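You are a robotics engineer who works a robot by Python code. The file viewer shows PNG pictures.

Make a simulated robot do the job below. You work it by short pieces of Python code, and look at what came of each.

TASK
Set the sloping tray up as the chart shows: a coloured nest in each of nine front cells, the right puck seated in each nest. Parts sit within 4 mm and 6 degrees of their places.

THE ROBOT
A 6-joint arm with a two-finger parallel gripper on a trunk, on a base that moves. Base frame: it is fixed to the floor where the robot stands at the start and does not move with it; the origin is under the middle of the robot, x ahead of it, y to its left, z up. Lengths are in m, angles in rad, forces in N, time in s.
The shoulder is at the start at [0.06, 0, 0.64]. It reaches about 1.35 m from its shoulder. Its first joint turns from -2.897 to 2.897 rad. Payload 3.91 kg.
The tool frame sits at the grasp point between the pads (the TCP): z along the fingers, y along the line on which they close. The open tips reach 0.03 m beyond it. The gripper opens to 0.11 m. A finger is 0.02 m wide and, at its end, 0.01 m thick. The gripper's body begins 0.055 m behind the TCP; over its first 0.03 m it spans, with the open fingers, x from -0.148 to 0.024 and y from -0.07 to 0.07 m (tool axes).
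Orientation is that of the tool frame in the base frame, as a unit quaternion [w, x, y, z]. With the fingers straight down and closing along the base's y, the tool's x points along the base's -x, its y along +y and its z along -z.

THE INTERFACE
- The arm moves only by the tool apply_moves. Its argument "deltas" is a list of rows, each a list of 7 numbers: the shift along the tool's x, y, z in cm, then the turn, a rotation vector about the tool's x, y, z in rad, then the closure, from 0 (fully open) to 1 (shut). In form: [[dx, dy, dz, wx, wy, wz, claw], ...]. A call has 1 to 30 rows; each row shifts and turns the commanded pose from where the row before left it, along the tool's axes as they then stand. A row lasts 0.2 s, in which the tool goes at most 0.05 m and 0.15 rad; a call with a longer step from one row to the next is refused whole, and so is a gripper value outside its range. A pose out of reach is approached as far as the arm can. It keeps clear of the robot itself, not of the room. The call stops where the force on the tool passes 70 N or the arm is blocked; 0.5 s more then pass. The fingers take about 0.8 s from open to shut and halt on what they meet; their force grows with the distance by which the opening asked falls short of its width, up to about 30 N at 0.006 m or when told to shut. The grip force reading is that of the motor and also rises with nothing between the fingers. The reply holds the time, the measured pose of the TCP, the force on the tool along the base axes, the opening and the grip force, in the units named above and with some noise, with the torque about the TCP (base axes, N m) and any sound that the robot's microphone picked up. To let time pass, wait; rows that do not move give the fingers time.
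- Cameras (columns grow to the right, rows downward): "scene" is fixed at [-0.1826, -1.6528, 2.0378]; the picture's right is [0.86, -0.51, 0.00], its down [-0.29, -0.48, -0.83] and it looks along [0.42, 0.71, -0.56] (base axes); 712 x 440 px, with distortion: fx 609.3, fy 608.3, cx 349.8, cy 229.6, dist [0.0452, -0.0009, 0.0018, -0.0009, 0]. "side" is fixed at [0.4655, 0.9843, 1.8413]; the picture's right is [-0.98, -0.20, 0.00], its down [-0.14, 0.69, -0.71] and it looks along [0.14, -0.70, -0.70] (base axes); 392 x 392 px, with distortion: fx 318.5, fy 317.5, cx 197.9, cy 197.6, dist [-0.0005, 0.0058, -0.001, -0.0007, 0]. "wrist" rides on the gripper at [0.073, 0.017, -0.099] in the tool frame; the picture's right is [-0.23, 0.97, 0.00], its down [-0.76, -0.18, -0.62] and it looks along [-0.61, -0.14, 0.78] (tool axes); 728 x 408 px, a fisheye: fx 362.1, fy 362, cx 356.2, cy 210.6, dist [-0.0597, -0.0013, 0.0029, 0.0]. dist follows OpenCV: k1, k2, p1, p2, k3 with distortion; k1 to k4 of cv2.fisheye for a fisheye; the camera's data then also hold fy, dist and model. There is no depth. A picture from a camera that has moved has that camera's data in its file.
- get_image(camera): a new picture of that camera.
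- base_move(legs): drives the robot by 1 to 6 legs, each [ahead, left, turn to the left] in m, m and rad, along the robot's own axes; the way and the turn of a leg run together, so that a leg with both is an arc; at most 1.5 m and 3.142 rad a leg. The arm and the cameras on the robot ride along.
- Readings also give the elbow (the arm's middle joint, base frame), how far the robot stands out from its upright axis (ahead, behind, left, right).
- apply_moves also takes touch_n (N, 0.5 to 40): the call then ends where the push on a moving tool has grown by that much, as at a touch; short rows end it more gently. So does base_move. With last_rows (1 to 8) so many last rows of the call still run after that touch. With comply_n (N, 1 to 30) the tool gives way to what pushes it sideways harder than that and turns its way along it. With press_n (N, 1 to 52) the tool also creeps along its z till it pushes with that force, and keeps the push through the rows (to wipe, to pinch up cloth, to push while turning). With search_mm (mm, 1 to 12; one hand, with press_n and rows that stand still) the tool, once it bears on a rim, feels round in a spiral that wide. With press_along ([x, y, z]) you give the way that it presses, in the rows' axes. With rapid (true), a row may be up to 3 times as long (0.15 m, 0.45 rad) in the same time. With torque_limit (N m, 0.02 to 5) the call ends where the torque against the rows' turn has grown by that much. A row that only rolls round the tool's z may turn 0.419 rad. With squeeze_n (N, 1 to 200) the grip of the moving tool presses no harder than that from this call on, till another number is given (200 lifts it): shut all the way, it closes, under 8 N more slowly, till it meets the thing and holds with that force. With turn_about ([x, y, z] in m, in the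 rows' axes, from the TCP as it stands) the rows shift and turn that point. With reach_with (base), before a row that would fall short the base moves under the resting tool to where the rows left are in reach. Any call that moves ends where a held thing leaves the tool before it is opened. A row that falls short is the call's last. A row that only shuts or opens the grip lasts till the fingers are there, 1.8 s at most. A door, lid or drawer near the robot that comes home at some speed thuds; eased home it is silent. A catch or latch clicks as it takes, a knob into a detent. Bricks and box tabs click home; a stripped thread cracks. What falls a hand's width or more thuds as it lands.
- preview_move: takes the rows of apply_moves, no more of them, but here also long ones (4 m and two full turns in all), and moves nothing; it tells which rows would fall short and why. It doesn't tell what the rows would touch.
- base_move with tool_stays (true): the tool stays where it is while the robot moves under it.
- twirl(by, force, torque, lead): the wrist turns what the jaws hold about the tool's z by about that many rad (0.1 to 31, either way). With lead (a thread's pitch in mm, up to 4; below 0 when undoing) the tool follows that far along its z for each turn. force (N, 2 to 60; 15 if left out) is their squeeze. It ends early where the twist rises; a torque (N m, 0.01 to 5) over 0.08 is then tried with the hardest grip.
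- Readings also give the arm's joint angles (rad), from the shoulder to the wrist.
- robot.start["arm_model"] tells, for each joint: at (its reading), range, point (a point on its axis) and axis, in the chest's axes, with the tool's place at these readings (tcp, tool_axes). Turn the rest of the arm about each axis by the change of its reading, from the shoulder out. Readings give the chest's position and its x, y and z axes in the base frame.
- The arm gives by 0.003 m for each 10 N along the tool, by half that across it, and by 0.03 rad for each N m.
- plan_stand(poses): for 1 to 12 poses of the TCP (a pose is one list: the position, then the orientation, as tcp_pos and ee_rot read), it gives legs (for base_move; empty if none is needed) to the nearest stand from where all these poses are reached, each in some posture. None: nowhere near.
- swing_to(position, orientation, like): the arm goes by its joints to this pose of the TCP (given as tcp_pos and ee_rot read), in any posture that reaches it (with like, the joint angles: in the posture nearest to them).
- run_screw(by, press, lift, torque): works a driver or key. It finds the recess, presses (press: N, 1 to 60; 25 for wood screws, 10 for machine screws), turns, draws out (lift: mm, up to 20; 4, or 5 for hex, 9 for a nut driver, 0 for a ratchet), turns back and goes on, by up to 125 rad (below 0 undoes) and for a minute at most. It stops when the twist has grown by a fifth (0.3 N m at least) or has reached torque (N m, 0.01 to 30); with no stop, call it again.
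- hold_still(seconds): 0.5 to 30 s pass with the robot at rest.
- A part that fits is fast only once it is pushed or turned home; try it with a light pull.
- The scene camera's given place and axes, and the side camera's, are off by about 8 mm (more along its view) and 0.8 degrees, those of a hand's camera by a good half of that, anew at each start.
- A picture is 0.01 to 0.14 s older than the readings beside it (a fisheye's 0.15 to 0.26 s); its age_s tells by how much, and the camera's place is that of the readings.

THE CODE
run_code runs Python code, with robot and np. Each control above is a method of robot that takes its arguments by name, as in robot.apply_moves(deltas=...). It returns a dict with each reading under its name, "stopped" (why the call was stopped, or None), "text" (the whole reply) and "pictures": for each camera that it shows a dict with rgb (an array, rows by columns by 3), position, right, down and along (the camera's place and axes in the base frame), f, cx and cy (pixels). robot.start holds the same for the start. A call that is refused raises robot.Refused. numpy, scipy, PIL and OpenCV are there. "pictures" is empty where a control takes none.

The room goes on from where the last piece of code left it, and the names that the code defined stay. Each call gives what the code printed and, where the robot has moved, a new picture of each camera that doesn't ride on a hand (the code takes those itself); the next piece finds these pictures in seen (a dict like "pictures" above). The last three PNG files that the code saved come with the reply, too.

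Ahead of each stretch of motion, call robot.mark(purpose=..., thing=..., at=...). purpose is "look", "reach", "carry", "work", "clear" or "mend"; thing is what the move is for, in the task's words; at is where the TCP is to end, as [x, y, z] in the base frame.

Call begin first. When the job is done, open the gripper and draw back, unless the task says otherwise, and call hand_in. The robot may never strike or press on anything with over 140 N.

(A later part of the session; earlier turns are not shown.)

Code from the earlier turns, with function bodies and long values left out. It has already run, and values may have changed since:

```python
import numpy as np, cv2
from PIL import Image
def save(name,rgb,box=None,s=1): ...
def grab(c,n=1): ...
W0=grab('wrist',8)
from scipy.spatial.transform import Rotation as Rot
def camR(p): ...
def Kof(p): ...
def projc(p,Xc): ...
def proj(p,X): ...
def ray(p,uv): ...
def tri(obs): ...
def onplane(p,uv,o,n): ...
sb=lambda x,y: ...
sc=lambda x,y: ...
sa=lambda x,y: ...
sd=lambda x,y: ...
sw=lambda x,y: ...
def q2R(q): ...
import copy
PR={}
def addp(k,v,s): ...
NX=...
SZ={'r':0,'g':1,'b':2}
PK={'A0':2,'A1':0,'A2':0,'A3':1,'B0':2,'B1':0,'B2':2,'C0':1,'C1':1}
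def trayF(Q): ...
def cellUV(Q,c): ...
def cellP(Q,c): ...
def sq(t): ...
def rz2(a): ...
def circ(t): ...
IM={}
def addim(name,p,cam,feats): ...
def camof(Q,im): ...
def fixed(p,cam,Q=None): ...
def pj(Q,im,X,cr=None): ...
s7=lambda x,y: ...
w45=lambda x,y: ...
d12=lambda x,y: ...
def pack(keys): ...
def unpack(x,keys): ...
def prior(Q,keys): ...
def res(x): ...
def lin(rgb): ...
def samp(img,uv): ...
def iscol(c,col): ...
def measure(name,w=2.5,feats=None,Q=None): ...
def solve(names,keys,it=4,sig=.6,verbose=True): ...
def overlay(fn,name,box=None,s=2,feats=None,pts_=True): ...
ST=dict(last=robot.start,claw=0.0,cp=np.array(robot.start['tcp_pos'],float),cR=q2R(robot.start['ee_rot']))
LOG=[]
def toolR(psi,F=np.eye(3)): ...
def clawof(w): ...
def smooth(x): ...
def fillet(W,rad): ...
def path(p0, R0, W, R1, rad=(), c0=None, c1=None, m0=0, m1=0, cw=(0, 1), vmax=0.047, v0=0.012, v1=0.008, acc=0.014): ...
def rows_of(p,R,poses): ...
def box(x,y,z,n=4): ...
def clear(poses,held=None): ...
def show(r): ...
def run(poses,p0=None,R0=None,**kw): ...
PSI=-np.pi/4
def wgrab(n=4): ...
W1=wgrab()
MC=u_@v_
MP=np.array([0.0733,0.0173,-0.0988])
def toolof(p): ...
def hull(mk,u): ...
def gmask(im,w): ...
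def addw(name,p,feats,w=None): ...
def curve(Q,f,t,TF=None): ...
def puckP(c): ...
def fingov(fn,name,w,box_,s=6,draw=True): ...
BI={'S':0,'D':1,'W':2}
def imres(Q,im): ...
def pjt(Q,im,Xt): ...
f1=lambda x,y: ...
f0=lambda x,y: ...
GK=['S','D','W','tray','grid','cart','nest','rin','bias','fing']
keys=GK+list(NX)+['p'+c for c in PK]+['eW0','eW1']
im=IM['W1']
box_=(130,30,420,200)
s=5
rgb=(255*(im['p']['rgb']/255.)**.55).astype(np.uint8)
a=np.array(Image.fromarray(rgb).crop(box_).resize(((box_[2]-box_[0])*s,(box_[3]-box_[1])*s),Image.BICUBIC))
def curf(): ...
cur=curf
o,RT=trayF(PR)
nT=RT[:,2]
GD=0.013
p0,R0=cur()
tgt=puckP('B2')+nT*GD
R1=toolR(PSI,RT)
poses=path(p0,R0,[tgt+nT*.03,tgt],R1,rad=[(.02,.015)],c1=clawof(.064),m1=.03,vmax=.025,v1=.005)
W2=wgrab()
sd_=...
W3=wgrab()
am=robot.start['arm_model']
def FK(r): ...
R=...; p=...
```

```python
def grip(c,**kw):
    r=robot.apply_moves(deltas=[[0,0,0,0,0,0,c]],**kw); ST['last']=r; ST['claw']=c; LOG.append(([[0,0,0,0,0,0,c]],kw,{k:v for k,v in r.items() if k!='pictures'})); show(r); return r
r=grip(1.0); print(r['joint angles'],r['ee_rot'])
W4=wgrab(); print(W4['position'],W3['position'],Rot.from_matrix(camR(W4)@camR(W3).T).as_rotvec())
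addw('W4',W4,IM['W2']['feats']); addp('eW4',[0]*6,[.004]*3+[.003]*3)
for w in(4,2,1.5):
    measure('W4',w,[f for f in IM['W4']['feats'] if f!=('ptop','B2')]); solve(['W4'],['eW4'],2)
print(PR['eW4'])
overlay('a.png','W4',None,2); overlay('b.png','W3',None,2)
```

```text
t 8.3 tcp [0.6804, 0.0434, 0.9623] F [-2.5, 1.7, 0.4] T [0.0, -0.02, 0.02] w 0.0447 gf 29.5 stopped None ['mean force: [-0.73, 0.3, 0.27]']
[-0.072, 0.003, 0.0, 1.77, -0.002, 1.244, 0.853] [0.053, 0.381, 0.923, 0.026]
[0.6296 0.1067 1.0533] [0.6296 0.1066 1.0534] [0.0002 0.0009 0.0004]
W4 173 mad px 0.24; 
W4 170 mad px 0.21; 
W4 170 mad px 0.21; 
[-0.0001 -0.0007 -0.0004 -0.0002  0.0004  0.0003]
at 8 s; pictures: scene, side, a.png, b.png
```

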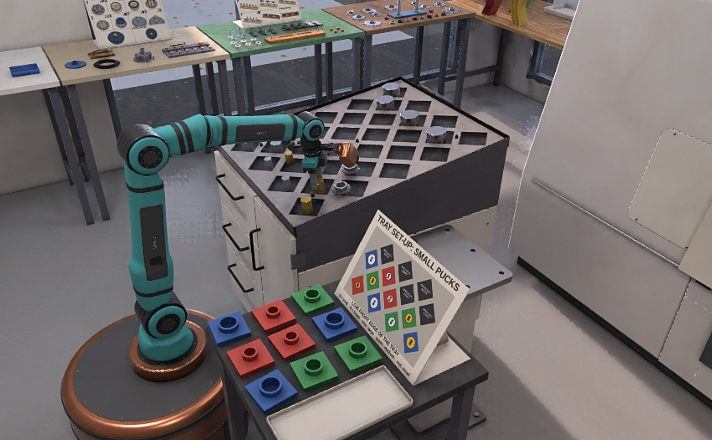

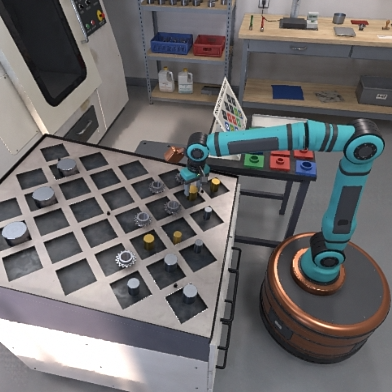

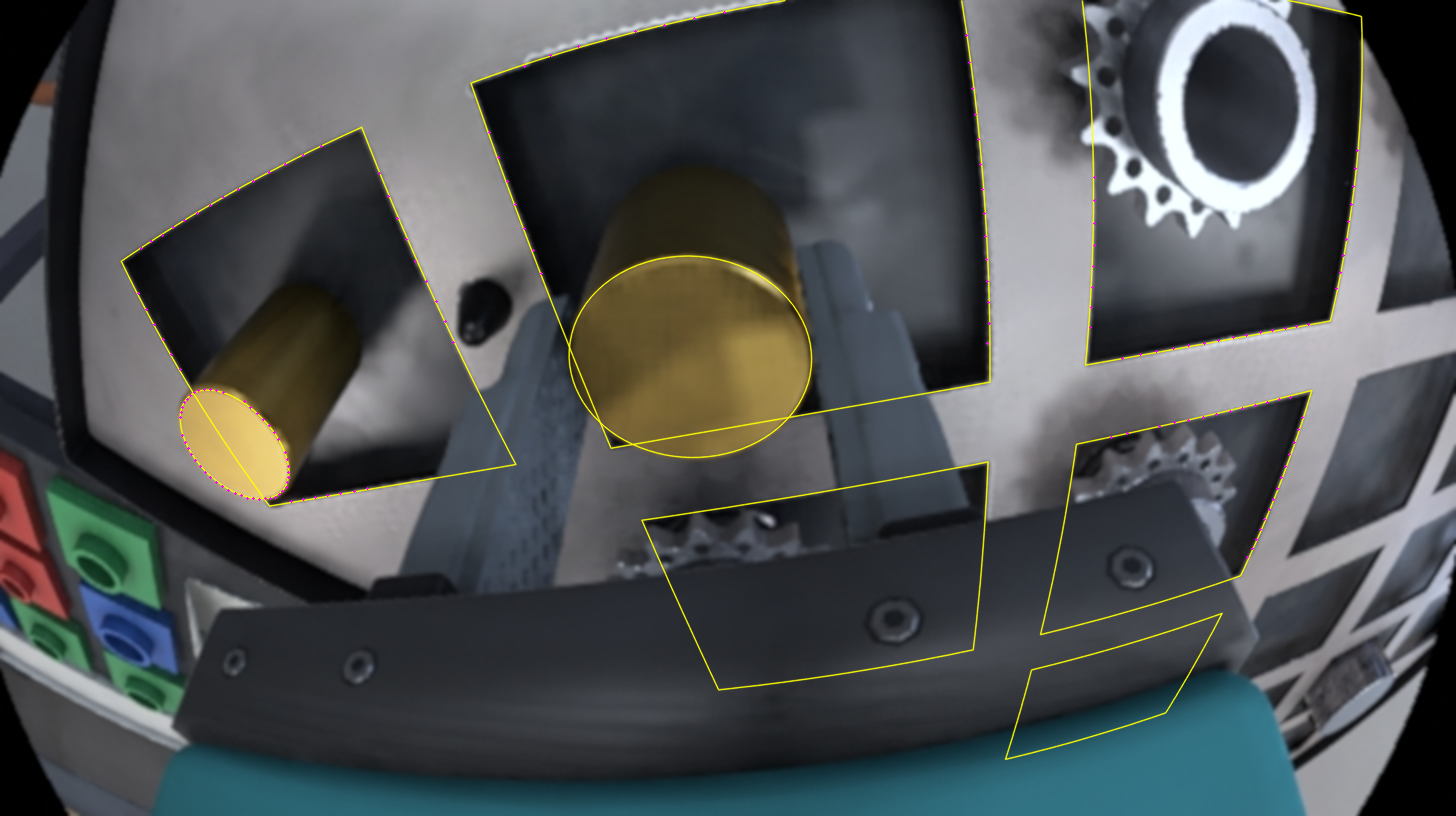

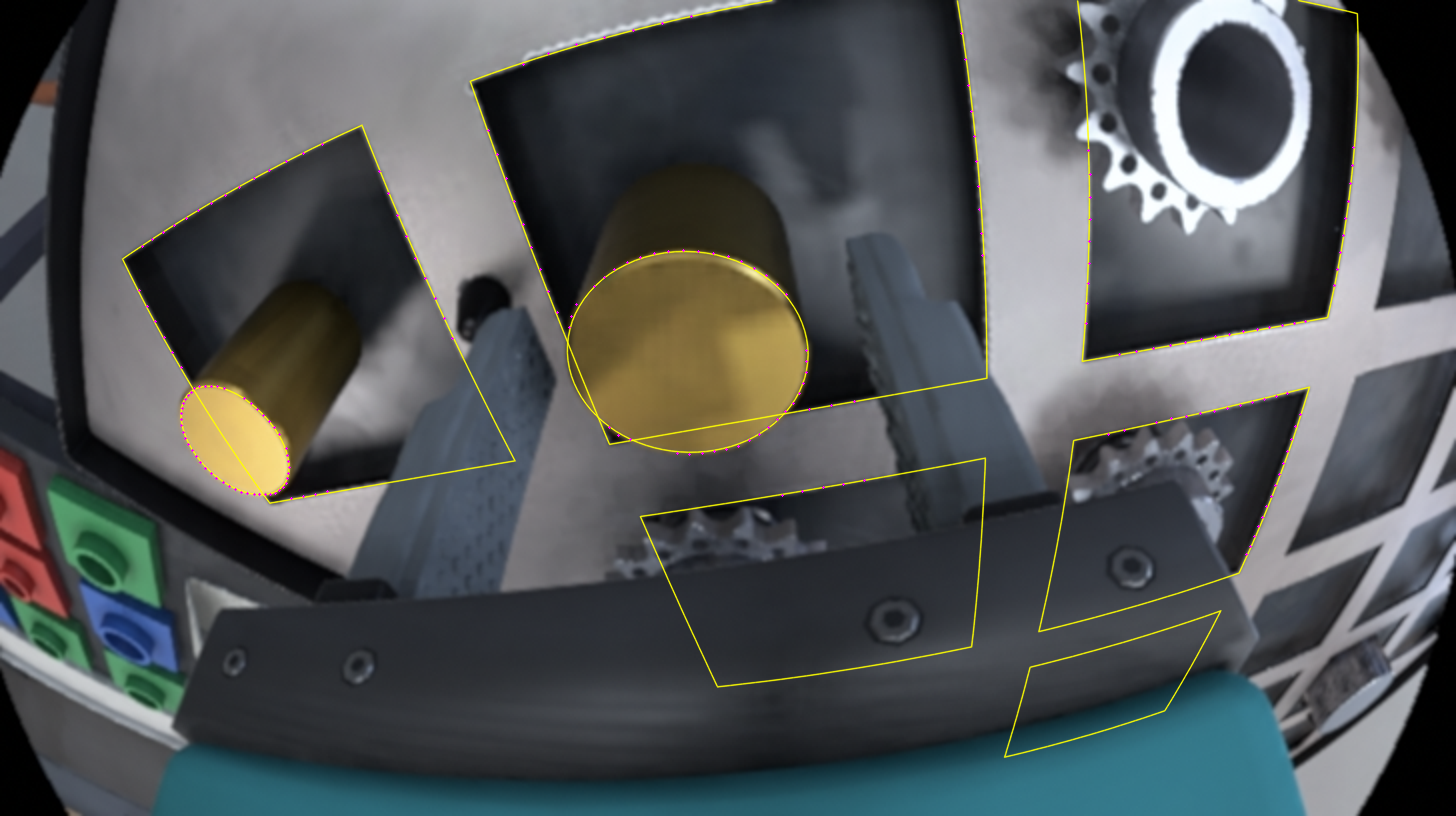

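```python
def chain(p,R,rows):
    for w in rows: p=p+R@np.array(w[:3])/100; R=R@Rot.from_rotvec(w[3:6]).as_matrix()
    return p,R
for nm,(p,R) in {'meas':toolof(W0),'ideal':(np.array(robot.start['tcp_pos']),toolR(0))}.items():
    print(nm)
    for rows,kw,r in LOG:
        p,R=chain(p,R,rows); print((np.array(r['tcp_pos'])-p)*1000,Rot.from_matrix(q2R(r['ee_rot'])@R.T).as_rotvec()*1000)
print(Rot.from_matrix(toolof(W0)[1]@toolR(0).T).as_rotvec()*1000)
p0,R0=cur(); PARK=np.array([.33,-.78,.806])
poses=path(p0,R0,[p0+nT*.10,[.37,-.2,1.06],[.33,-.78,.99],PARK+[0,0,.063+.02]],toolR(-np.pi/2),rad=[(.05,.1),(.2,.25),(.12,.06)],m0=.05,m1=.15)
print(len(poses),clear(poses,'puck')); print(robot.preview_move(deltas=rows_of(p0,R0,poses))['text'])
```

```text
meas
[-1.9354  3.2629  0.5535] [-4.0449 -2.6444  1.0664]
[-2.1235  3.199   0.7826] [3.618  0.8319 3.0087]
[-2.1235  3.299   0.6826] [4.3823 2.6757 3.0576]
ideal
[-0.9558  1.9561 -1.0654] [-4.4446 -1.2501 -0.6925]
[-1.2441  1.8448 -0.8511] [3.2139 2.2325 1.2558]
[-1.2441  1.9448 -0.9511] [3.9765 4.077  1.3057]
[-0.4013  1.3981 -1.7555]
26 chart 0.155; heights mm [6, 39, 76, 92, 98, 102, 106, 109, 310, 305, 302, 183, 178, 173, 168, 163, 157, 152, 146, 141, 134, 119, 91, 60, 37, 24]
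every row is in reach
at 8 s; pictures: scene, side
```

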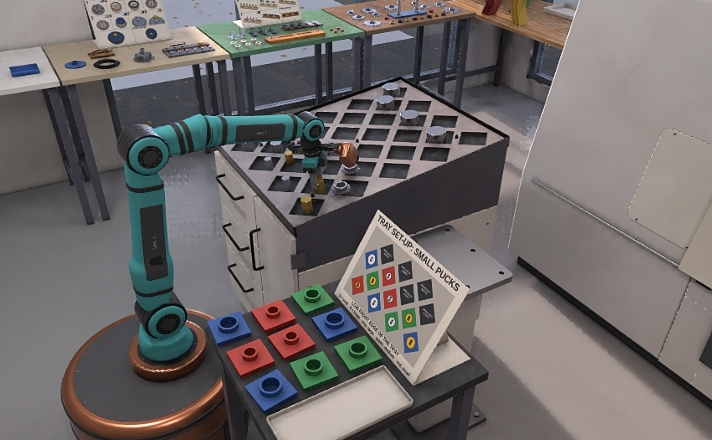

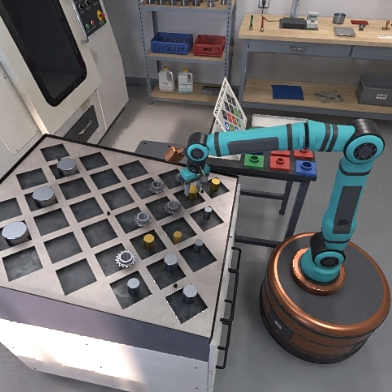

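```python
for p,r in((W0,robot.start),(W1,LOG[0][2]),(W2,LOG[1][2]),(W4,LOG[2][2])):
    a,R=toolof(p); print((a-r['tcp_pos'])*1000,Rot.from_matrix(R@q2R(r['ee_rot']).T).as_rotvec()*1000, Rot.from_matrix(R@toolR(PSI,RT).T).as_rotvec()*1000)
print(cur()[0],tgt,sum(np.array(w[:3]) for w in LOG[1][0]))
```

```text
[ 0.0313 -0.1682 -0.4954] [-2.4016 -0.5997  0.2462] [-48.4035 118.8852 781.7491]
[0.0694 0.106  0.2958] [ 1.1137 -0.6471 -0.0029] [-5.3335 -2.0379  0.376 ]
[ 0.3925 -0.0869 -2.7819] [-0.437   0.553  -0.7856] [6.1094 4.6812 1.1643]
[ 0.3367 -0.0456 -2.8402] [-0.9654 -0.4409 -0.4585] [6.343  5.533  1.5404]
[0.6806 0.0434 0.9609] [0.6809 0.0432 0.9624] [-0.2761  0.068   7.0748]
at 8 s; pictures: none, as the robot has not moved
```

```python
def cur():
    p=robot.get_image(camera='wrist')['pictures']['wrist']; a,R=toolof(p); ST['dz']=(R.T@(a-ST['last']['tcp_pos']))*1000; return np.array(ST['last']['tcp_pos'],float),R
def mark(purpose,thing,at): robot.mark(purpose=purpose,thing=thing,at=[round(float(a),4) for a in at])
p0,R0=cur()
poses=path(p0,R0,[p0+nT*.11,[.37,-.2,1.06],[.33,-.78,.99],PARK+[0,0,.063+.012]],toolR(-np.pi/2),rad=[(.05,.1),(.2,.25),(.12,.06)],m0=.05,m1=.15)
mark('carry','large brass puck',PARK+[0,0,.063])
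r=run(poses+[poses[-1]]); print(ST['dz'])
W5=wgrab(); save('a.png',W5['rgb'],None,2)
```

```text
t 14.7 tcp [0.3273, -0.7849, 0.8849] F [-0.4, -0.1, -6.9] T [0.02, -0.01, 0.0] w 0.0447 gf 29.8 stopped None []
   off from aim mm [-2.7 -4.9  3.9] mrad [-4.2  0.1  0.8] rows 28
[0.5746 1.3533 1.2865]
at 15 s; pictures: scene, side, a.png
```

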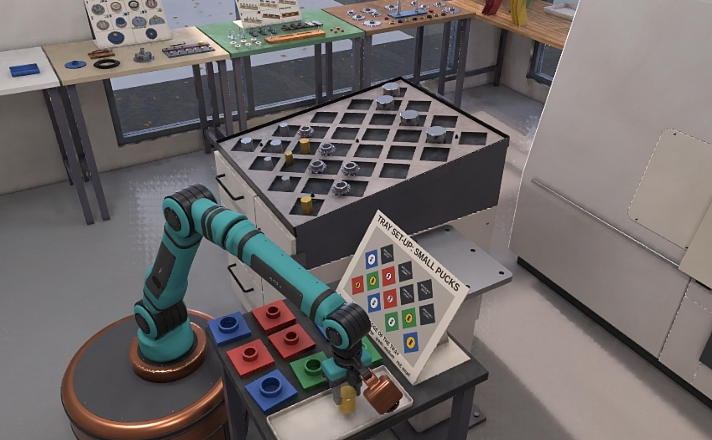

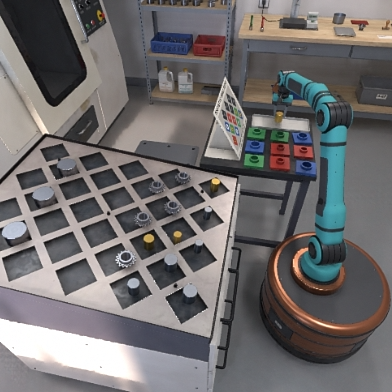

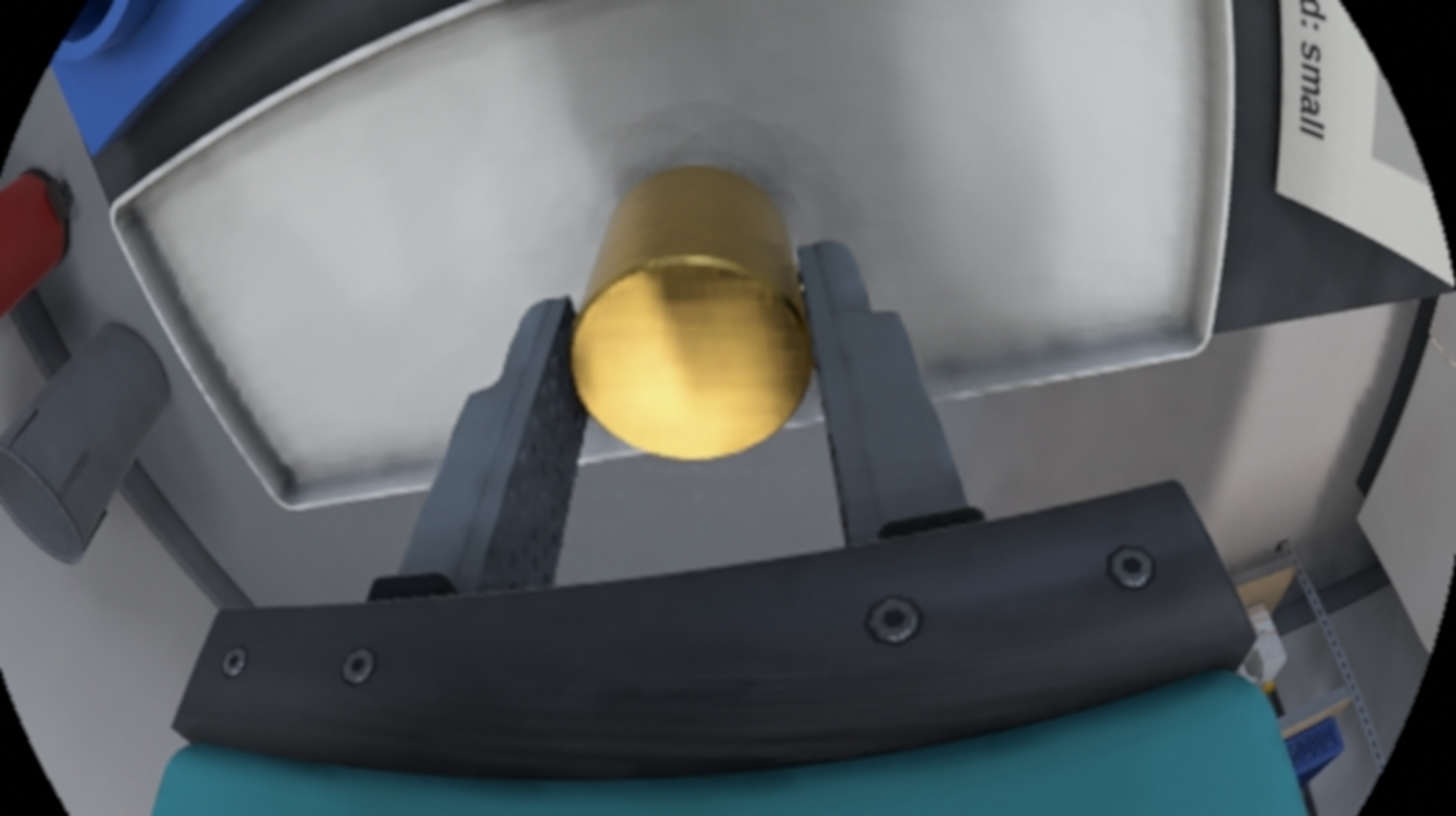

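```python
def down(dist,touch=5,step=.003,dirn=None,**kw):
    p0,R0=cur(); d=R0[:,2] if dirn is None else dirn; n=int(np.ceil(dist/step))
    return run([(p0+d*dist*(i+1)/n,R0,ST['claw']) for i in range(n)],touch_n=touch,**kw)
r=down(.026,touch=5,step=.004); print(r['text'],ST['dz'])
```

```text
t 16.8 tcp [0.3296, -0.7805, 0.8648] F [-0.2, 0.0, -5.7] T [0.07, -0.02, 0.01] w 0.0447 gf 29.6 stopped stopped in row 7: the force on the tool changed by as much as was asked; the commanded pose now lies on the row's line, as far along as the tool got []
   off from aim mm [2.3 4.5 5.9] mrad [ 1.  -1.3 -0.7] rows 7
time: 16.8
tcp_pos: [0.3296, -0.7805, 0.8648]
ee_rot: [0.001, 0.706, 0.708, -0.001]
ft_force: [-0.2, 0.0, -5.7]
torque: [0.07, -0.02, 0.01]
gripper_width: 0.0447
gripper_force: 29.6
joint angles: [1.239, 0.41, 0.0, 1.41, 0.002, 1.312, 0.328]
elbow: [0.1493, -0.2607, 1.1626]
joints allow a turn about the tool's z of: [2.618, -3.316]
robot x, y, heading: [0.0004, -0.0011, 0.001]
stands out: [0.398, 0.305, 0.305, 0.931]
chest position: [0.0613, -0.0021, 0.6392]
chest axes: [[1.0, 0.0, -0.0024], [0.0, 1.0, 0.0042], [0.0024, -0.0042, 1.0]]
stopped in row 7: the force on the tool changed by as much as was asked; the commanded pose now lies on the row's line, as far along as the tool got [ 0.1824 -0.0742  1.3819]
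at 17 s; pictures: scene, side
```

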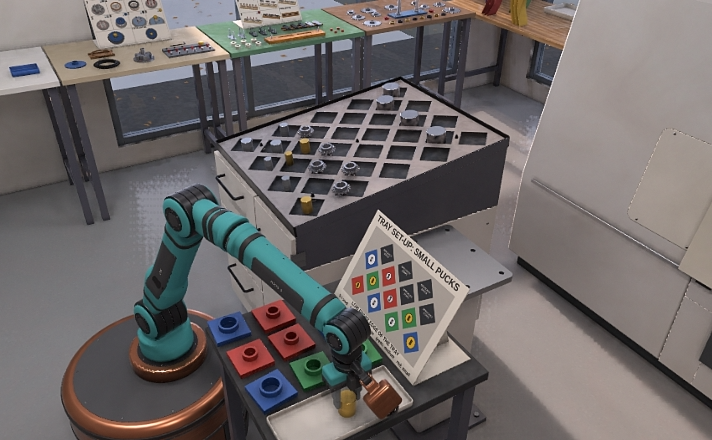

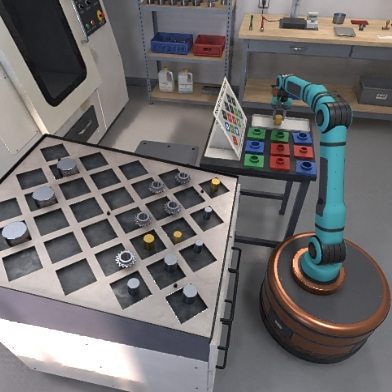

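```python
ST['cp'],ST['cR']=cur(); ST['cR']=toolR(-np.pi/2)
def run(poses,**kw):
    p0,R0=ST['cp'],ST['cR']
    rows=rows_of(p0,R0,poses); r=robot.apply_moves(deltas=rows,**kw); ST['last']=r; ST['claw']=poses[-1][2]; LOG.append((rows,kw,{k:v for k,v in r.items() if k!='pictures'}))
    show(r); p,R=cur(); ST['cp'],ST['cR']=poses[-1][0],poses[-1][1]
    if r['stopped']:
        import re; m=re.search(r'row (\d+)',r['stopped']); i=min(int(m.group(1)),len(poses))-1 if m else len(poses)-1
        a=poses[i-1][0] if i else p0; d=poses[i][0]-a; L=np.linalg.norm(d)
        ST['cp']=a+(d/L*((p-ST.get('off',0)-a)@d/L) if L>1e-6 else 0); ST['cR']=poses[i][1]; ST['claw']=poses[i][2]
    else: ST['off']=p-ST['cp']
    print('   off from aim mm',np.round((p-ST['cp'])*1000,1),'mrad',np.round(Rot.from_matrix(R@ST['cR'].T).as_rotvec()*1000,1),'rows',len(rows),'cam-tcp',np.round(ST['dz'],1))
    return r
def down(dist,touch=5,step=.003,dirn=None,**kw):
    p0,R0=ST['cp'],ST['cR']; d=R0[:,2] if dirn is None else dirn; n=int(np.ceil(dist/step))
    return run([(p0+d*dist*(i+1)/n,R0,ST['claw']) for i in range(n)],touch_n=touch,**kw)
Z=np.array([0,0,1.])
def nestP(n): return np.r_[PR[n][:2],PR['cart'][0]]
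def nestR(n): return toolR(-np.pi/2+PR[n][2])
PARKED=cur()[0].copy()
mark('clear','large brass puck',ST['cp']+[0,0,.04])
r=grip(clawof(.066)); ST['cp']=cur()[0]; PARKED=ST['cp'].copy()
W6=wgrab()
n='g3'; p0,R0=ST['cp'],ST['cR']; tgt=nestP(n)+Z*.088
poses=path(p0,R0,[p0+Z*.055,tgt+Z*.016,tgt],nestR(n),rad=[(.03,.04),(.06,.016)],c1=clawof(.07),m0=.03,cw=(.2,.8),vmax=.035,acc=.008,v1=.005)
print(clear(poses))
mark('reach','green nest',nestP(n)+Z*.034)
r=run(poses+[poses[-1]]*2)
W7=wgrab(); addw('W7',W7,[(k,m) for m in('g3','g1','b2') for k in('plate','ring')]); overlay('a.png','W7',None,2)
```

```text
t 17.5 tcp [0.3294, -0.7808, 0.8647] F [0.0, -0.3, -0.8] T [-0.02, -0.01, 0.0] w 0.0665 gf 0.1 stopped None ['mean force: [0.24, 0.22, -2.26]']
chart 0.052; heights mm [46, 69, 84, 85, 85, 84, 83, 80, 75, 68]
t 20.1 tcp [0.4468, -0.6391, 0.9021] F [0.5, 1.1, -0.9] T [0.01, -0.02, 0.0] w 0.0704 gf 0.1 stopped None ['mean force: [0.09, -0.38, -0.27]']
   off from aim mm [-0.4 -0.2 -0.5] mrad [-4.1  0.8 -2.1] rows 12 cam-tcp [ 1.7 -1.5  1.4]
at 20 s; pictures: scene, side, a.png
```

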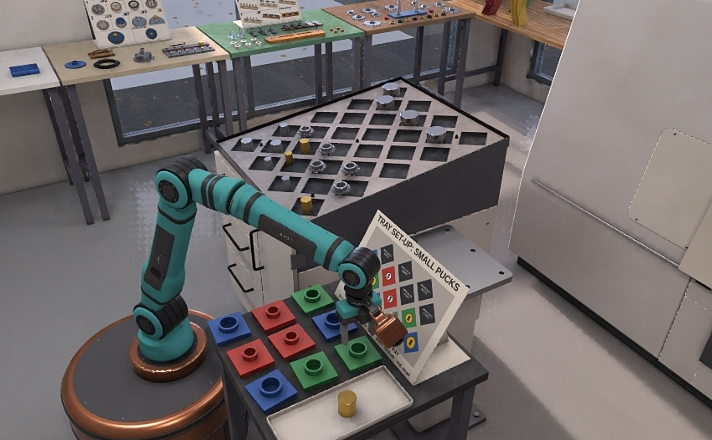

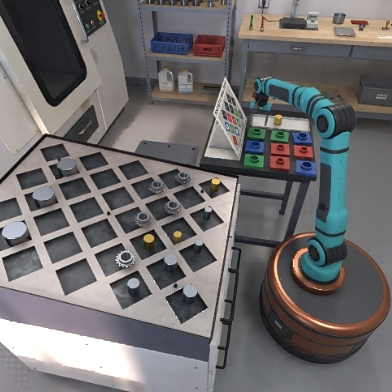

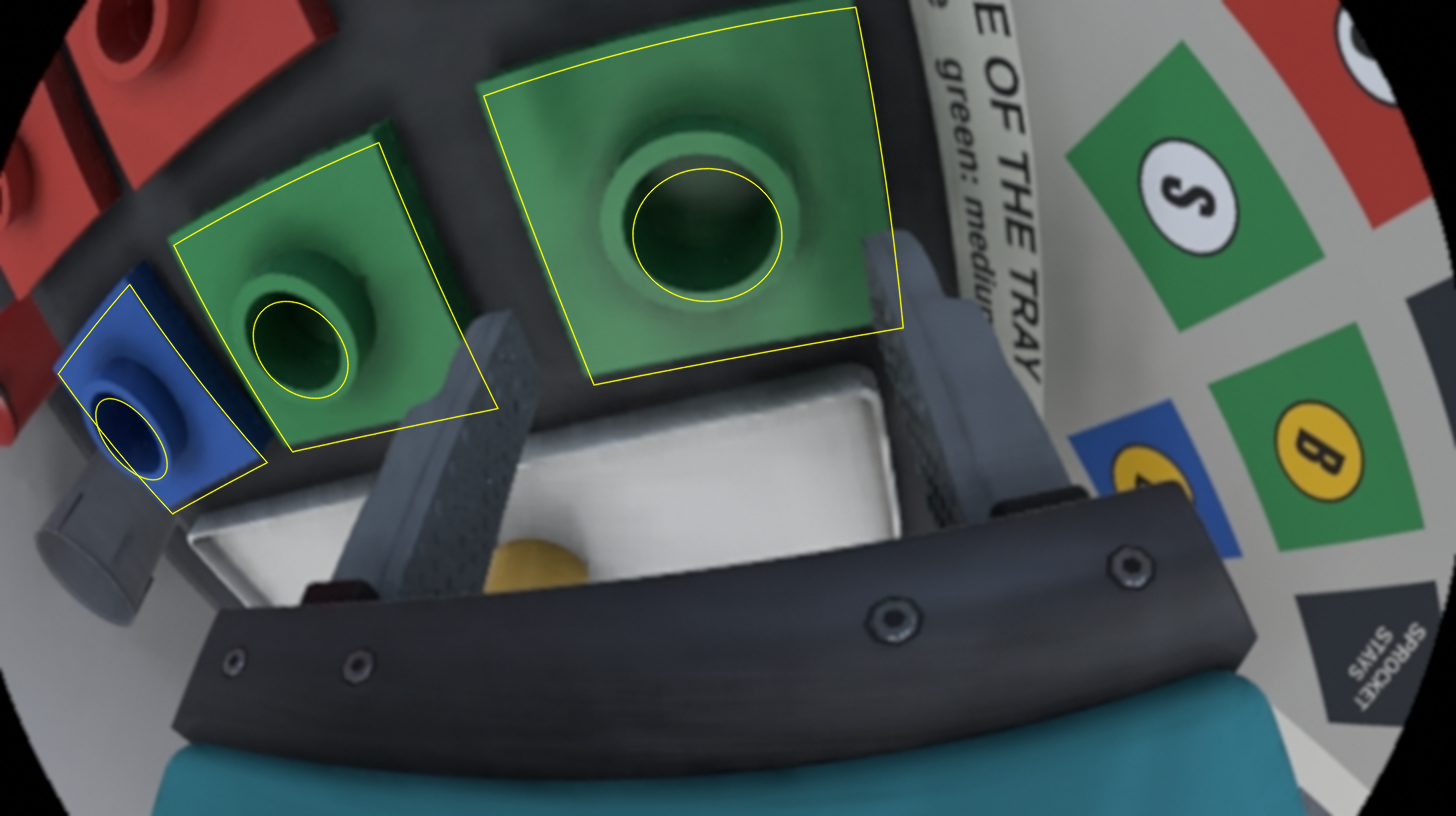

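```python
RD={'W0':robot.start,'W1':LOG[0][2],'W2':LOG[1][2],'W4':LOG[2][2],'W7':LOG[-1][2]}
RAW={'W0':W0,'W1':W1,'W2':W2,'W4':W4,'W7':W7}
def viatcp(p,r):
    R=(Rot.from_matrix([toolof(p)[1],q2R(r['ee_rot'])]).mean()).as_matrix(); q=dict(p); C=R@MC
    q.update(position=np.array(r['tcp_pos'])+R@MP,right=C[:,0],down=C[:,1],along=C[:,2]); return q
IM['W4']['feats']=[f for f in IM['W4']['feats'] if f!=('ptop','B2')]
addp('eW7',[0]*6,[.002]*3+[.002]*3)
for w in(9,5,2.5,1.5):
    measure('W7',w); solve(['W7'],['eW7'],2,verbose=False)
names=['S0','D0','W0','W1','W4','W7']
base=copy.deepcopy(PR); RES={}
for mode in('cam','tcp'):
    PR.update(copy.deepcopy(base))
    for n in names[2:]:
        p=RAW[n] if mode=='cam' else viatcp(RAW[n],RD[n]); IM[n]['p']=p; IM[n]['R']=camR(p)
        addp('e'+n,[0]*6,[.001]*3+[.0006 if n!='W1' else .002]*3)
    keys=GK+list(NX)+['p'+c for c in PK]+['e'+n for n in names[2:]]
    sd_=solve(names,keys,6); print(mode, 'prior cost',(prior(PR,['e'+n for n in names[2:]])**2).sum())
    for k in GK+['e'+n for n in names[2:]]+['g3']: print(k,PR[k])
    RES[mode]=copy.deepcopy(PR)
overlay('a.png','W7',(20,0,480,270),3)
```

```text
S0 1218 mad px 0.13; D0 1142 mad px 0.14; W0 484 mad px 0.15; W1 532 mad px 0.18; W4 170 mad px 0.21; W7 271 mad px 0.15; 
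cam prior cost 16.577814485500166
S [-0.0041 -0.0026 -0.0113  0.0013  0.0032  0.0131]
D [ 0.0021  0.0019  0.0085 -0.0023 -0.0021  0.0019]
W [-0.0126 -0.008  -0.0045  0.0052 -0.0011  0.0031]
tray [ 0.603   0.5151  0.9032 -0.0005  0.1228]
grid [0.1821 0.0711]
cart [0.8149]
nest [0.0487 0.0171]
rin [0.0147 0.0192 0.0229]
bias [0.1017 0.1186 0.3742]
fing [0.0013 0.0296 0.0095]
eW0 [ 0.001  -0.0004  0.0001 -0.0001  0.0009 -0.0001]
eW1 [ 0.0002  0.0006 -0.0003 -0.0004 -0.0004 -0.0017]
eW4 [ 0.0002 -0.0001 -0.0008 -0.0006  0.0005  0.0006]
eW7 [-0.0008  0.0006  0.0009  0.0006 -0.0014 -0.0002]
g3 [ 0.447  -0.6371 -0.0552]
S0 1218 mad px 0.13; D0 1142 mad px 0.14; W0 484 mad px 0.16; W1 532 mad px 0.17; W4 170 mad px 0.22; W7 271 mad px 0.14; 
tcp prior cost 6.108149989830213
S [-0.0036 -0.0028 -0.0117  0.0024  0.0036  0.0124]
D [ 0.0022  0.0014  0.0084 -0.0018 -0.0031  0.0014]
W [-0.0134 -0.008  -0.0045  0.005  -0.0014  0.0039]
tray [ 0.6031  0.5145  0.9043 -0.0001  0.1232]
grid [0.1821 0.0711]
cart [0.8158]
nest [0.0487 0.0171]
rin [0.0147 0.0192 0.0229]
bias [0.1018 0.1187 0.3717]
fing [0.0008 0.0296 0.0094]
eW0 [-0.     -0.0009  0.0003  0.      0.0001  0.0004]
eW1 [ 0.001   0.0002  0.0002 -0.0003 -0.0005  0.0004]
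eW4 [ 0.0003 -0.0002 -0.0006 -0.0001  0.0003 -0.0004]
eW7 [-0.0005  0.0012 -0.0002  0.     -0.0004  0.    ]
g3 [ 0.4475 -0.6379 -0.0547]
at 20 s; pictures: a.png
```

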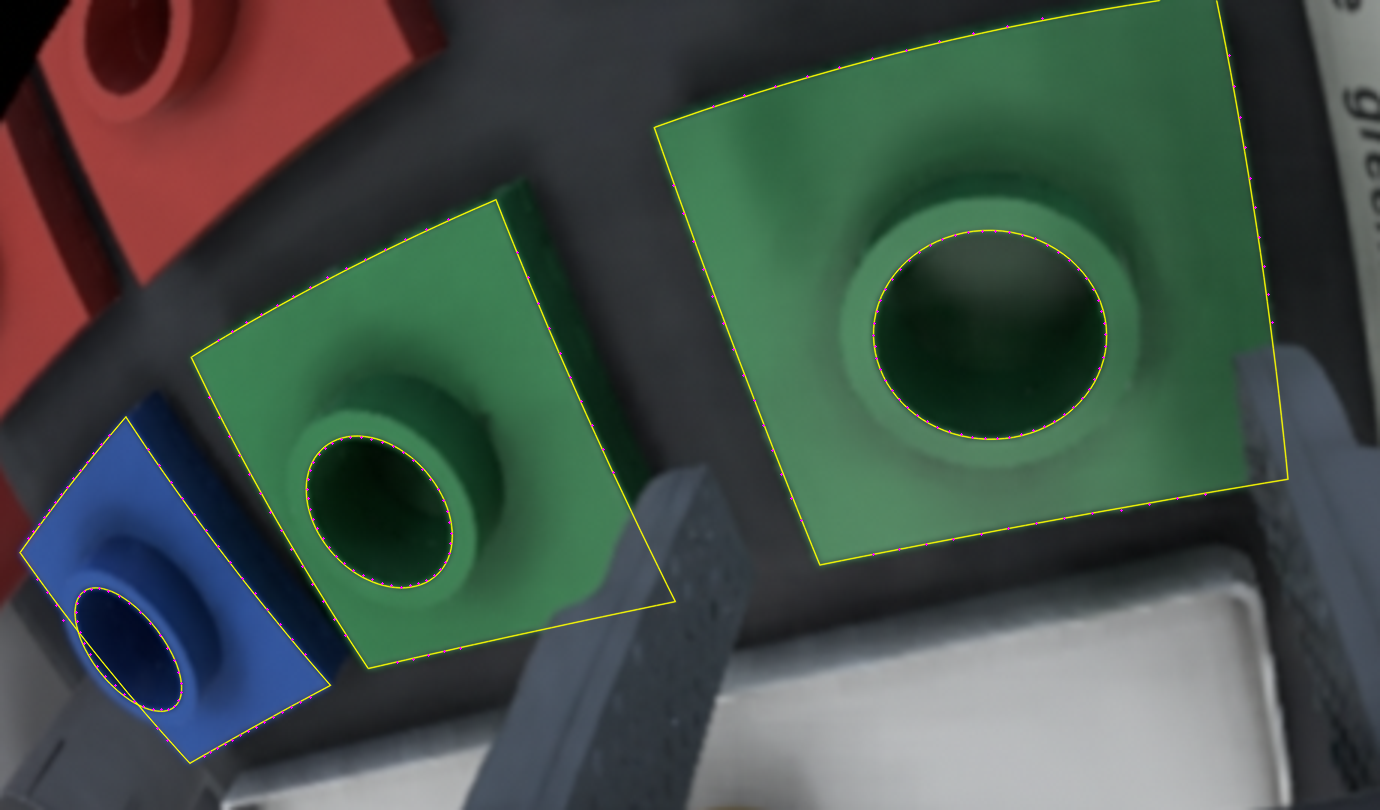

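```python
im=IM['W7']; c3=lambda x,y:np.array([20+x/3-.5,y/3-.5])
def depthfit(X,uv):
    zs=np.linspace(0,.045,181); e=[np.linalg.norm(pj(PR,im,(X-Z*z)[None])[0]-uv) for z in zs]; return zs[np.argmin(e)],min(e)
C=curve(PR,('plate','g1'),np.array([1.]))[0]; print('thick',depthfit(C,c3(527,178)))
C=curve(PR,('plate','b2'),np.array([1.]))[0]; print('thick',depthfit(C,c3(159,391)))
C=curve(PR,('ring','g3'),np.array([3.]))[0]; print('bore',depthfit(C,c3(995,318)))
def shot(name,feats,n=4):
    p=viatcp(wgrab(n),ST['last']); im=addw(name,p,feats); addp('e'+name,[0]*6,[.001]*3+[.0006]*3); return im
def intool(name,X):
    # a point of the model in the tool's frame, as this picture shows it
    im=IM[name]; pos,R=camof(PR,im); d=PR['W']; return (MC@Rot.from_rotvec(d[:3]).as_matrix())@(R.T@(X-pos))+MP+MC@d[3:]
n='g3'; Xt=intool('W7',nestP(n)); p,R=cur(); Xn=p+R@Xt; print(Xt,Xn,nestP(n))
NG=0.0335
tgt=Xn+Z*NG-ST['off']*[1,1,0]*0
poses=path(ST['cp'],ST['cR'],[tgt+Z*.025,tgt],nestR(n),rad=[(.02,.012)],m1=.025,vmax=.022,v1=.004,acc=.01)
r=run(poses+[poses[-1]])
r=grip(1.0)
shot('W8',[(k,m) for m in('g3','g1','b2') for k in('plate','ring')]); overlay('a.png','W8',None,2)
```

```text
thick (np.float64(0.014750000000000001), np.float64(0.2064709262358144))
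thick (np.float64(0.014750000000000001), np.float64(1.1726110376270507))
bore (np.float64(0.045), np.float64(10.090260380263905))
[0.0019 0.0008 0.0864] [ 0.4476 -0.6376  0.8157] [ 0.4475 -0.6379  0.8158]
t 21.5 tcp [0.4473, -0.6372, 0.848] F [-0.9, -0.6, -0.3] T [-0.04, 0.0, 0.01] w 0.0704 gf 0.1 stopped None []
   off from aim mm [-0.3  0.4 -1.2] mrad [-2.6  0.3  1.6] rows 5 cam-tcp [-0.3 -1.  -0.7]
t 22.7 tcp [0.4475, -0.6374, 0.8483] F [-0.4, -0.7, 0.9] T [-0.05, 0.0, -0.01] w 0.049 gf 30.4 stopped None ['mean force: [0.13, -0.14, 0.81]']
at 23 s; pictures: scene, side, a.png
```

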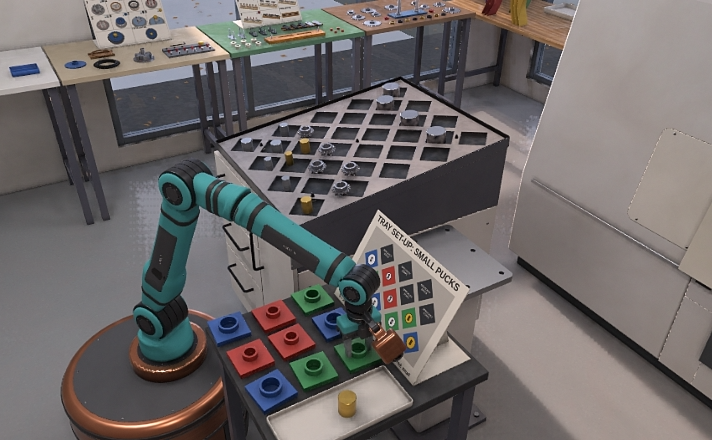

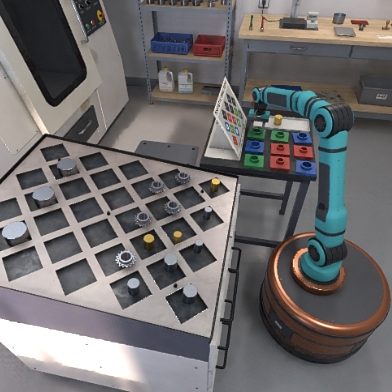

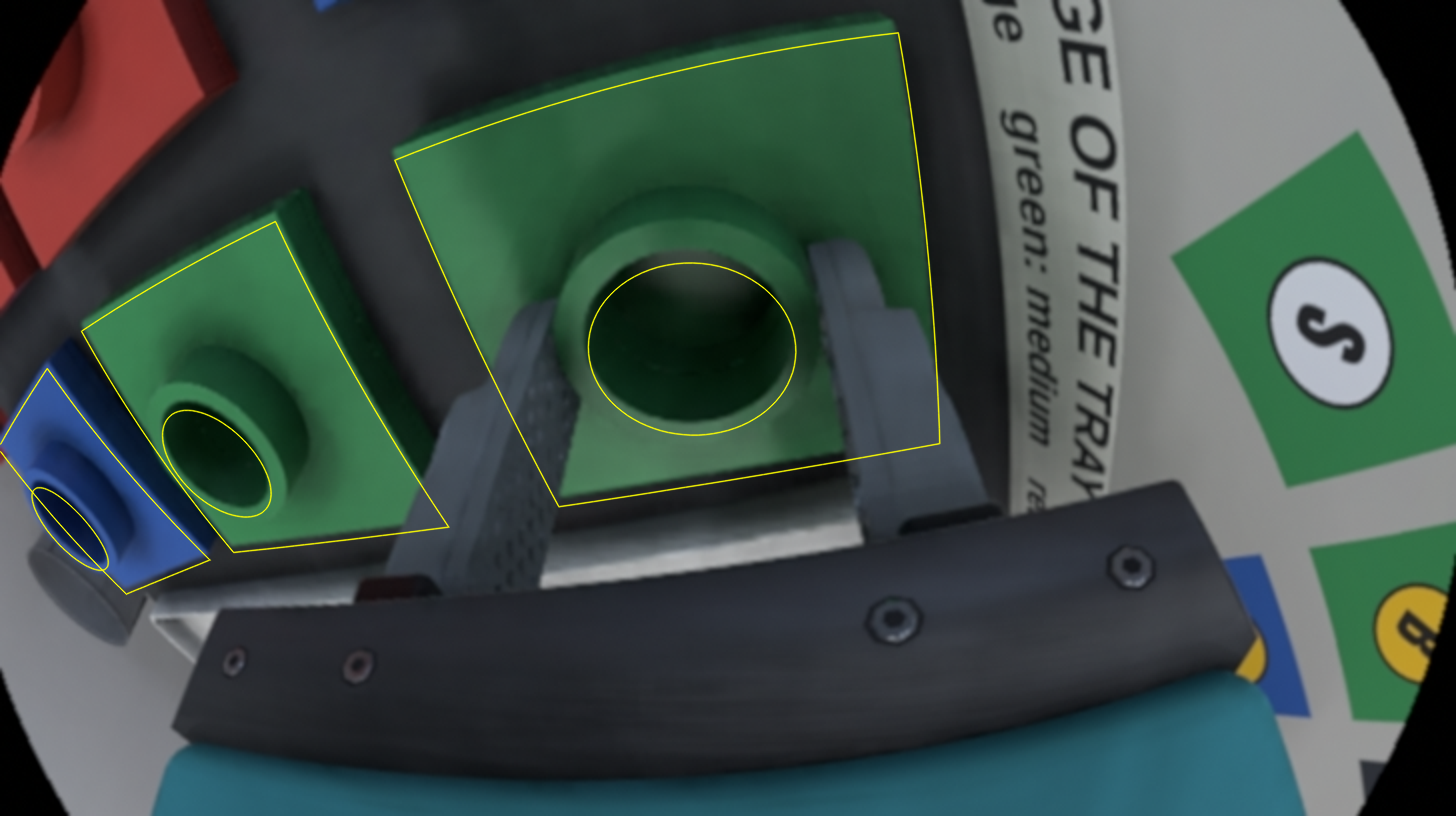

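```python
def hcurve(Q,f,t,im):
    # things held in the hand: pose in the tool frame, carried by this picture's camera
    v=Q[f[1]]; Rh=Rot.from_rotvec(v[3:6]).as_matrix()
    if f[0]=='hplate': L=np.c_[sq(t)*Q['nest'][0],np.zeros(len(t))]
    elif f[0]=='hring': L=np.c_[circ(t)*Q['rin'][SZ[f[2]]],np.full(len(t),-Q['nest'][1])]
    elif f[0]=='hptop': L=np.c_[circ(t)*f[2],np.zeros(len(t))]
    Xt=v[:3]+L@Rh.T; d=Q['W']; pos,R=camof(Q,im)
    return pos+((Xt-MP-MC@d[3:])@(MC@Rot.from_rotvec(d[:3]).as_matrix()))@R.T
addp('h1',[0,0,.033,0,0,0],[.004,.0004,.004,.004,.01,.03])
IM['W8']['feats']=[(k,m) for m in('g1','b2','r3') for k in('plate','ring')]+[('hplate','h1','g'),('hring','h1','g')]
RAW['W8']=wgrab(); RD['W8']=ST['last']
addp('eW8',[0]*6,[.002]*3+[.003]*3)
for w in(9,5,2.5,1.5):
    measure('W8',w); solve(['W8'],['eW8','h1'],2,verbose=False)
print(PR['eW8'],PR['h1'])
names=['S0','D0','W0','W1','W4','W7','W8']
base=copy.deepcopy(PR)
for mode in('tcp','cam'):
    PR.update(copy.deepcopy(base))
    for n in names[2:]:
        p=RAW[n] if mode=='cam' else viatcp(RAW[n],RD[n]); IM[n]['p']=p; IM[n]['R']=camR(p)
        addp('e'+n,[0]*6,[.002]*3+[.001 if n!='W1' else .002]*3)
    keys=GK+list(NX)+['p'+c for c in PK]+['e'+n for n in names[2:]]+['h1']
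    sd_=solve(names,keys,6); print(mode, 'prior cost',(prior(PR,['e'+n for n in names[2:]])**2).sum())
    for k in ['W','tray','cart','nest','rin']+['e'+n for n in names[2:]]+['g3','h1']: print(k,PR[k])
    RES[mode]=copy.deepcopy(PR)
for n in names[2:]: print(n,(toolof(RAW[n])[0]-RD[n]['tcp_pos'])*1000, (FK(RD[n])[0]-RD[n]['tcp_pos'])*1000,Rot.from_matrix(toolof(RAW[n])[1]@q2R(RD[n]['ee_rot']).T).as_rotvec()*1000)
overlay('a.png','W8',(0,0,520,300),2.8)
```

```text
[ 0.0004  0.0006  0.0006  0.0005 -0.0018  0.0018] [ 0.0017 -0.0003  0.0338 -0.0012  0.0024 -0.0034]
S0 1218 mad px 0.13; D0 1142 mad px 0.14; W0 484 mad px 0.15; W1 532 mad px 0.18; W4 170 mad px 0.22; W7 271 mad px 0.13; W8 260 mad px 0.11; 
tcp prior cost 7.832774834436744
W [-0.0132 -0.0077 -0.0053  0.005  -0.0013  0.0033]
tray [0.6026 0.5155 0.9045 0.0002 0.1231]
cart [0.8159]
nest [0.0487 0.0171]
rin [0.0147 0.0192 0.0229]
eW0 [ 0.0002 -0.0013  0.0001 -0.0001  0.0003  0.0002]
eW1 [ 0.0017  0.0002 -0.0001 -0.0004 -0.0001  0.0002]
eW4 [ 0.0005 -0.0004 -0.0011 -0.0002  0.0009 -0.0007]
eW7 [-0.0012  0.0016 -0.0006 -0.      0.     -0.0005]
eW8 [-0.0004  0.0008  0.0006  0.0003 -0.0013  0.0012]
g3 [ 0.4475 -0.6374 -0.054 ]
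h1 [ 0.0019 -0.0001  0.0333 -0.0014  0.0033 -0.0043]
S0 1218 mad px 0.13; D0 1142 mad px 0.14; W0 484 mad px 0.15; W1 532 mad px 0.18; W4 170 mad px 0.21; W7 271 mad px 0.13; W8 260 mad px 0.1; 
cam prior cost 9.5976592288747
W [-0.0129 -0.0074 -0.0048  0.005  -0.0012  0.003 ]
tray [ 0.6026  0.5154  0.9039 -0.0002  0.1229]
cart [0.8155]
nest [0.0487 0.0171]
rin [0.0147 0.0192 0.0229]
eW0 [ 0.0009 -0.0009 -0.0001 -0.0003  0.0008  0.0001]
eW1 [ 0.0004  0.001  -0.0004 -0.0005 -0.0002 -0.001 ]
eW4 [ 0.0001  0.0001 -0.0012 -0.0006  0.0008  0.0012]
eW7 [-0.0013  0.0013  0.0008  0.0007 -0.0014  0.0001]
eW8 [-0.0006 -0.001  -0.0002  0.0001 -0.0002 -0.0009]
g3 [ 0.447  -0.637  -0.0545]
h1 [ 0.0021 -0.0001  0.033  -0.0018  0.0034 -0.004 ]
W0 [ 0.0313 -0.1682 -0.4954] [-0.0837  3.9679  2.4283] [-2.4016 -0.5997  0.2462]
W1 [0.0694 0.106  0.2958] [-1.0976  1.6438  1.3356] [ 1.1137 -0.6471 -0.0029]
W4 [ 0.3367 -0.0456 -2.8402] [-1.0595  2.5293  0.9055] [-0.9654 -0.4409 -0.4585]
W7 [-1.4428  1.7492 -1.3884] [-0.3199  2.5055  2.9328] [-2.611   2.1828 -3.5294]
W8 [-0.3862 -0.8732  1.5044] [-1.0397  0.2813  3.5903] [2.5044 4.7963 1.1065]
at 23 s; pictures: a.png
```

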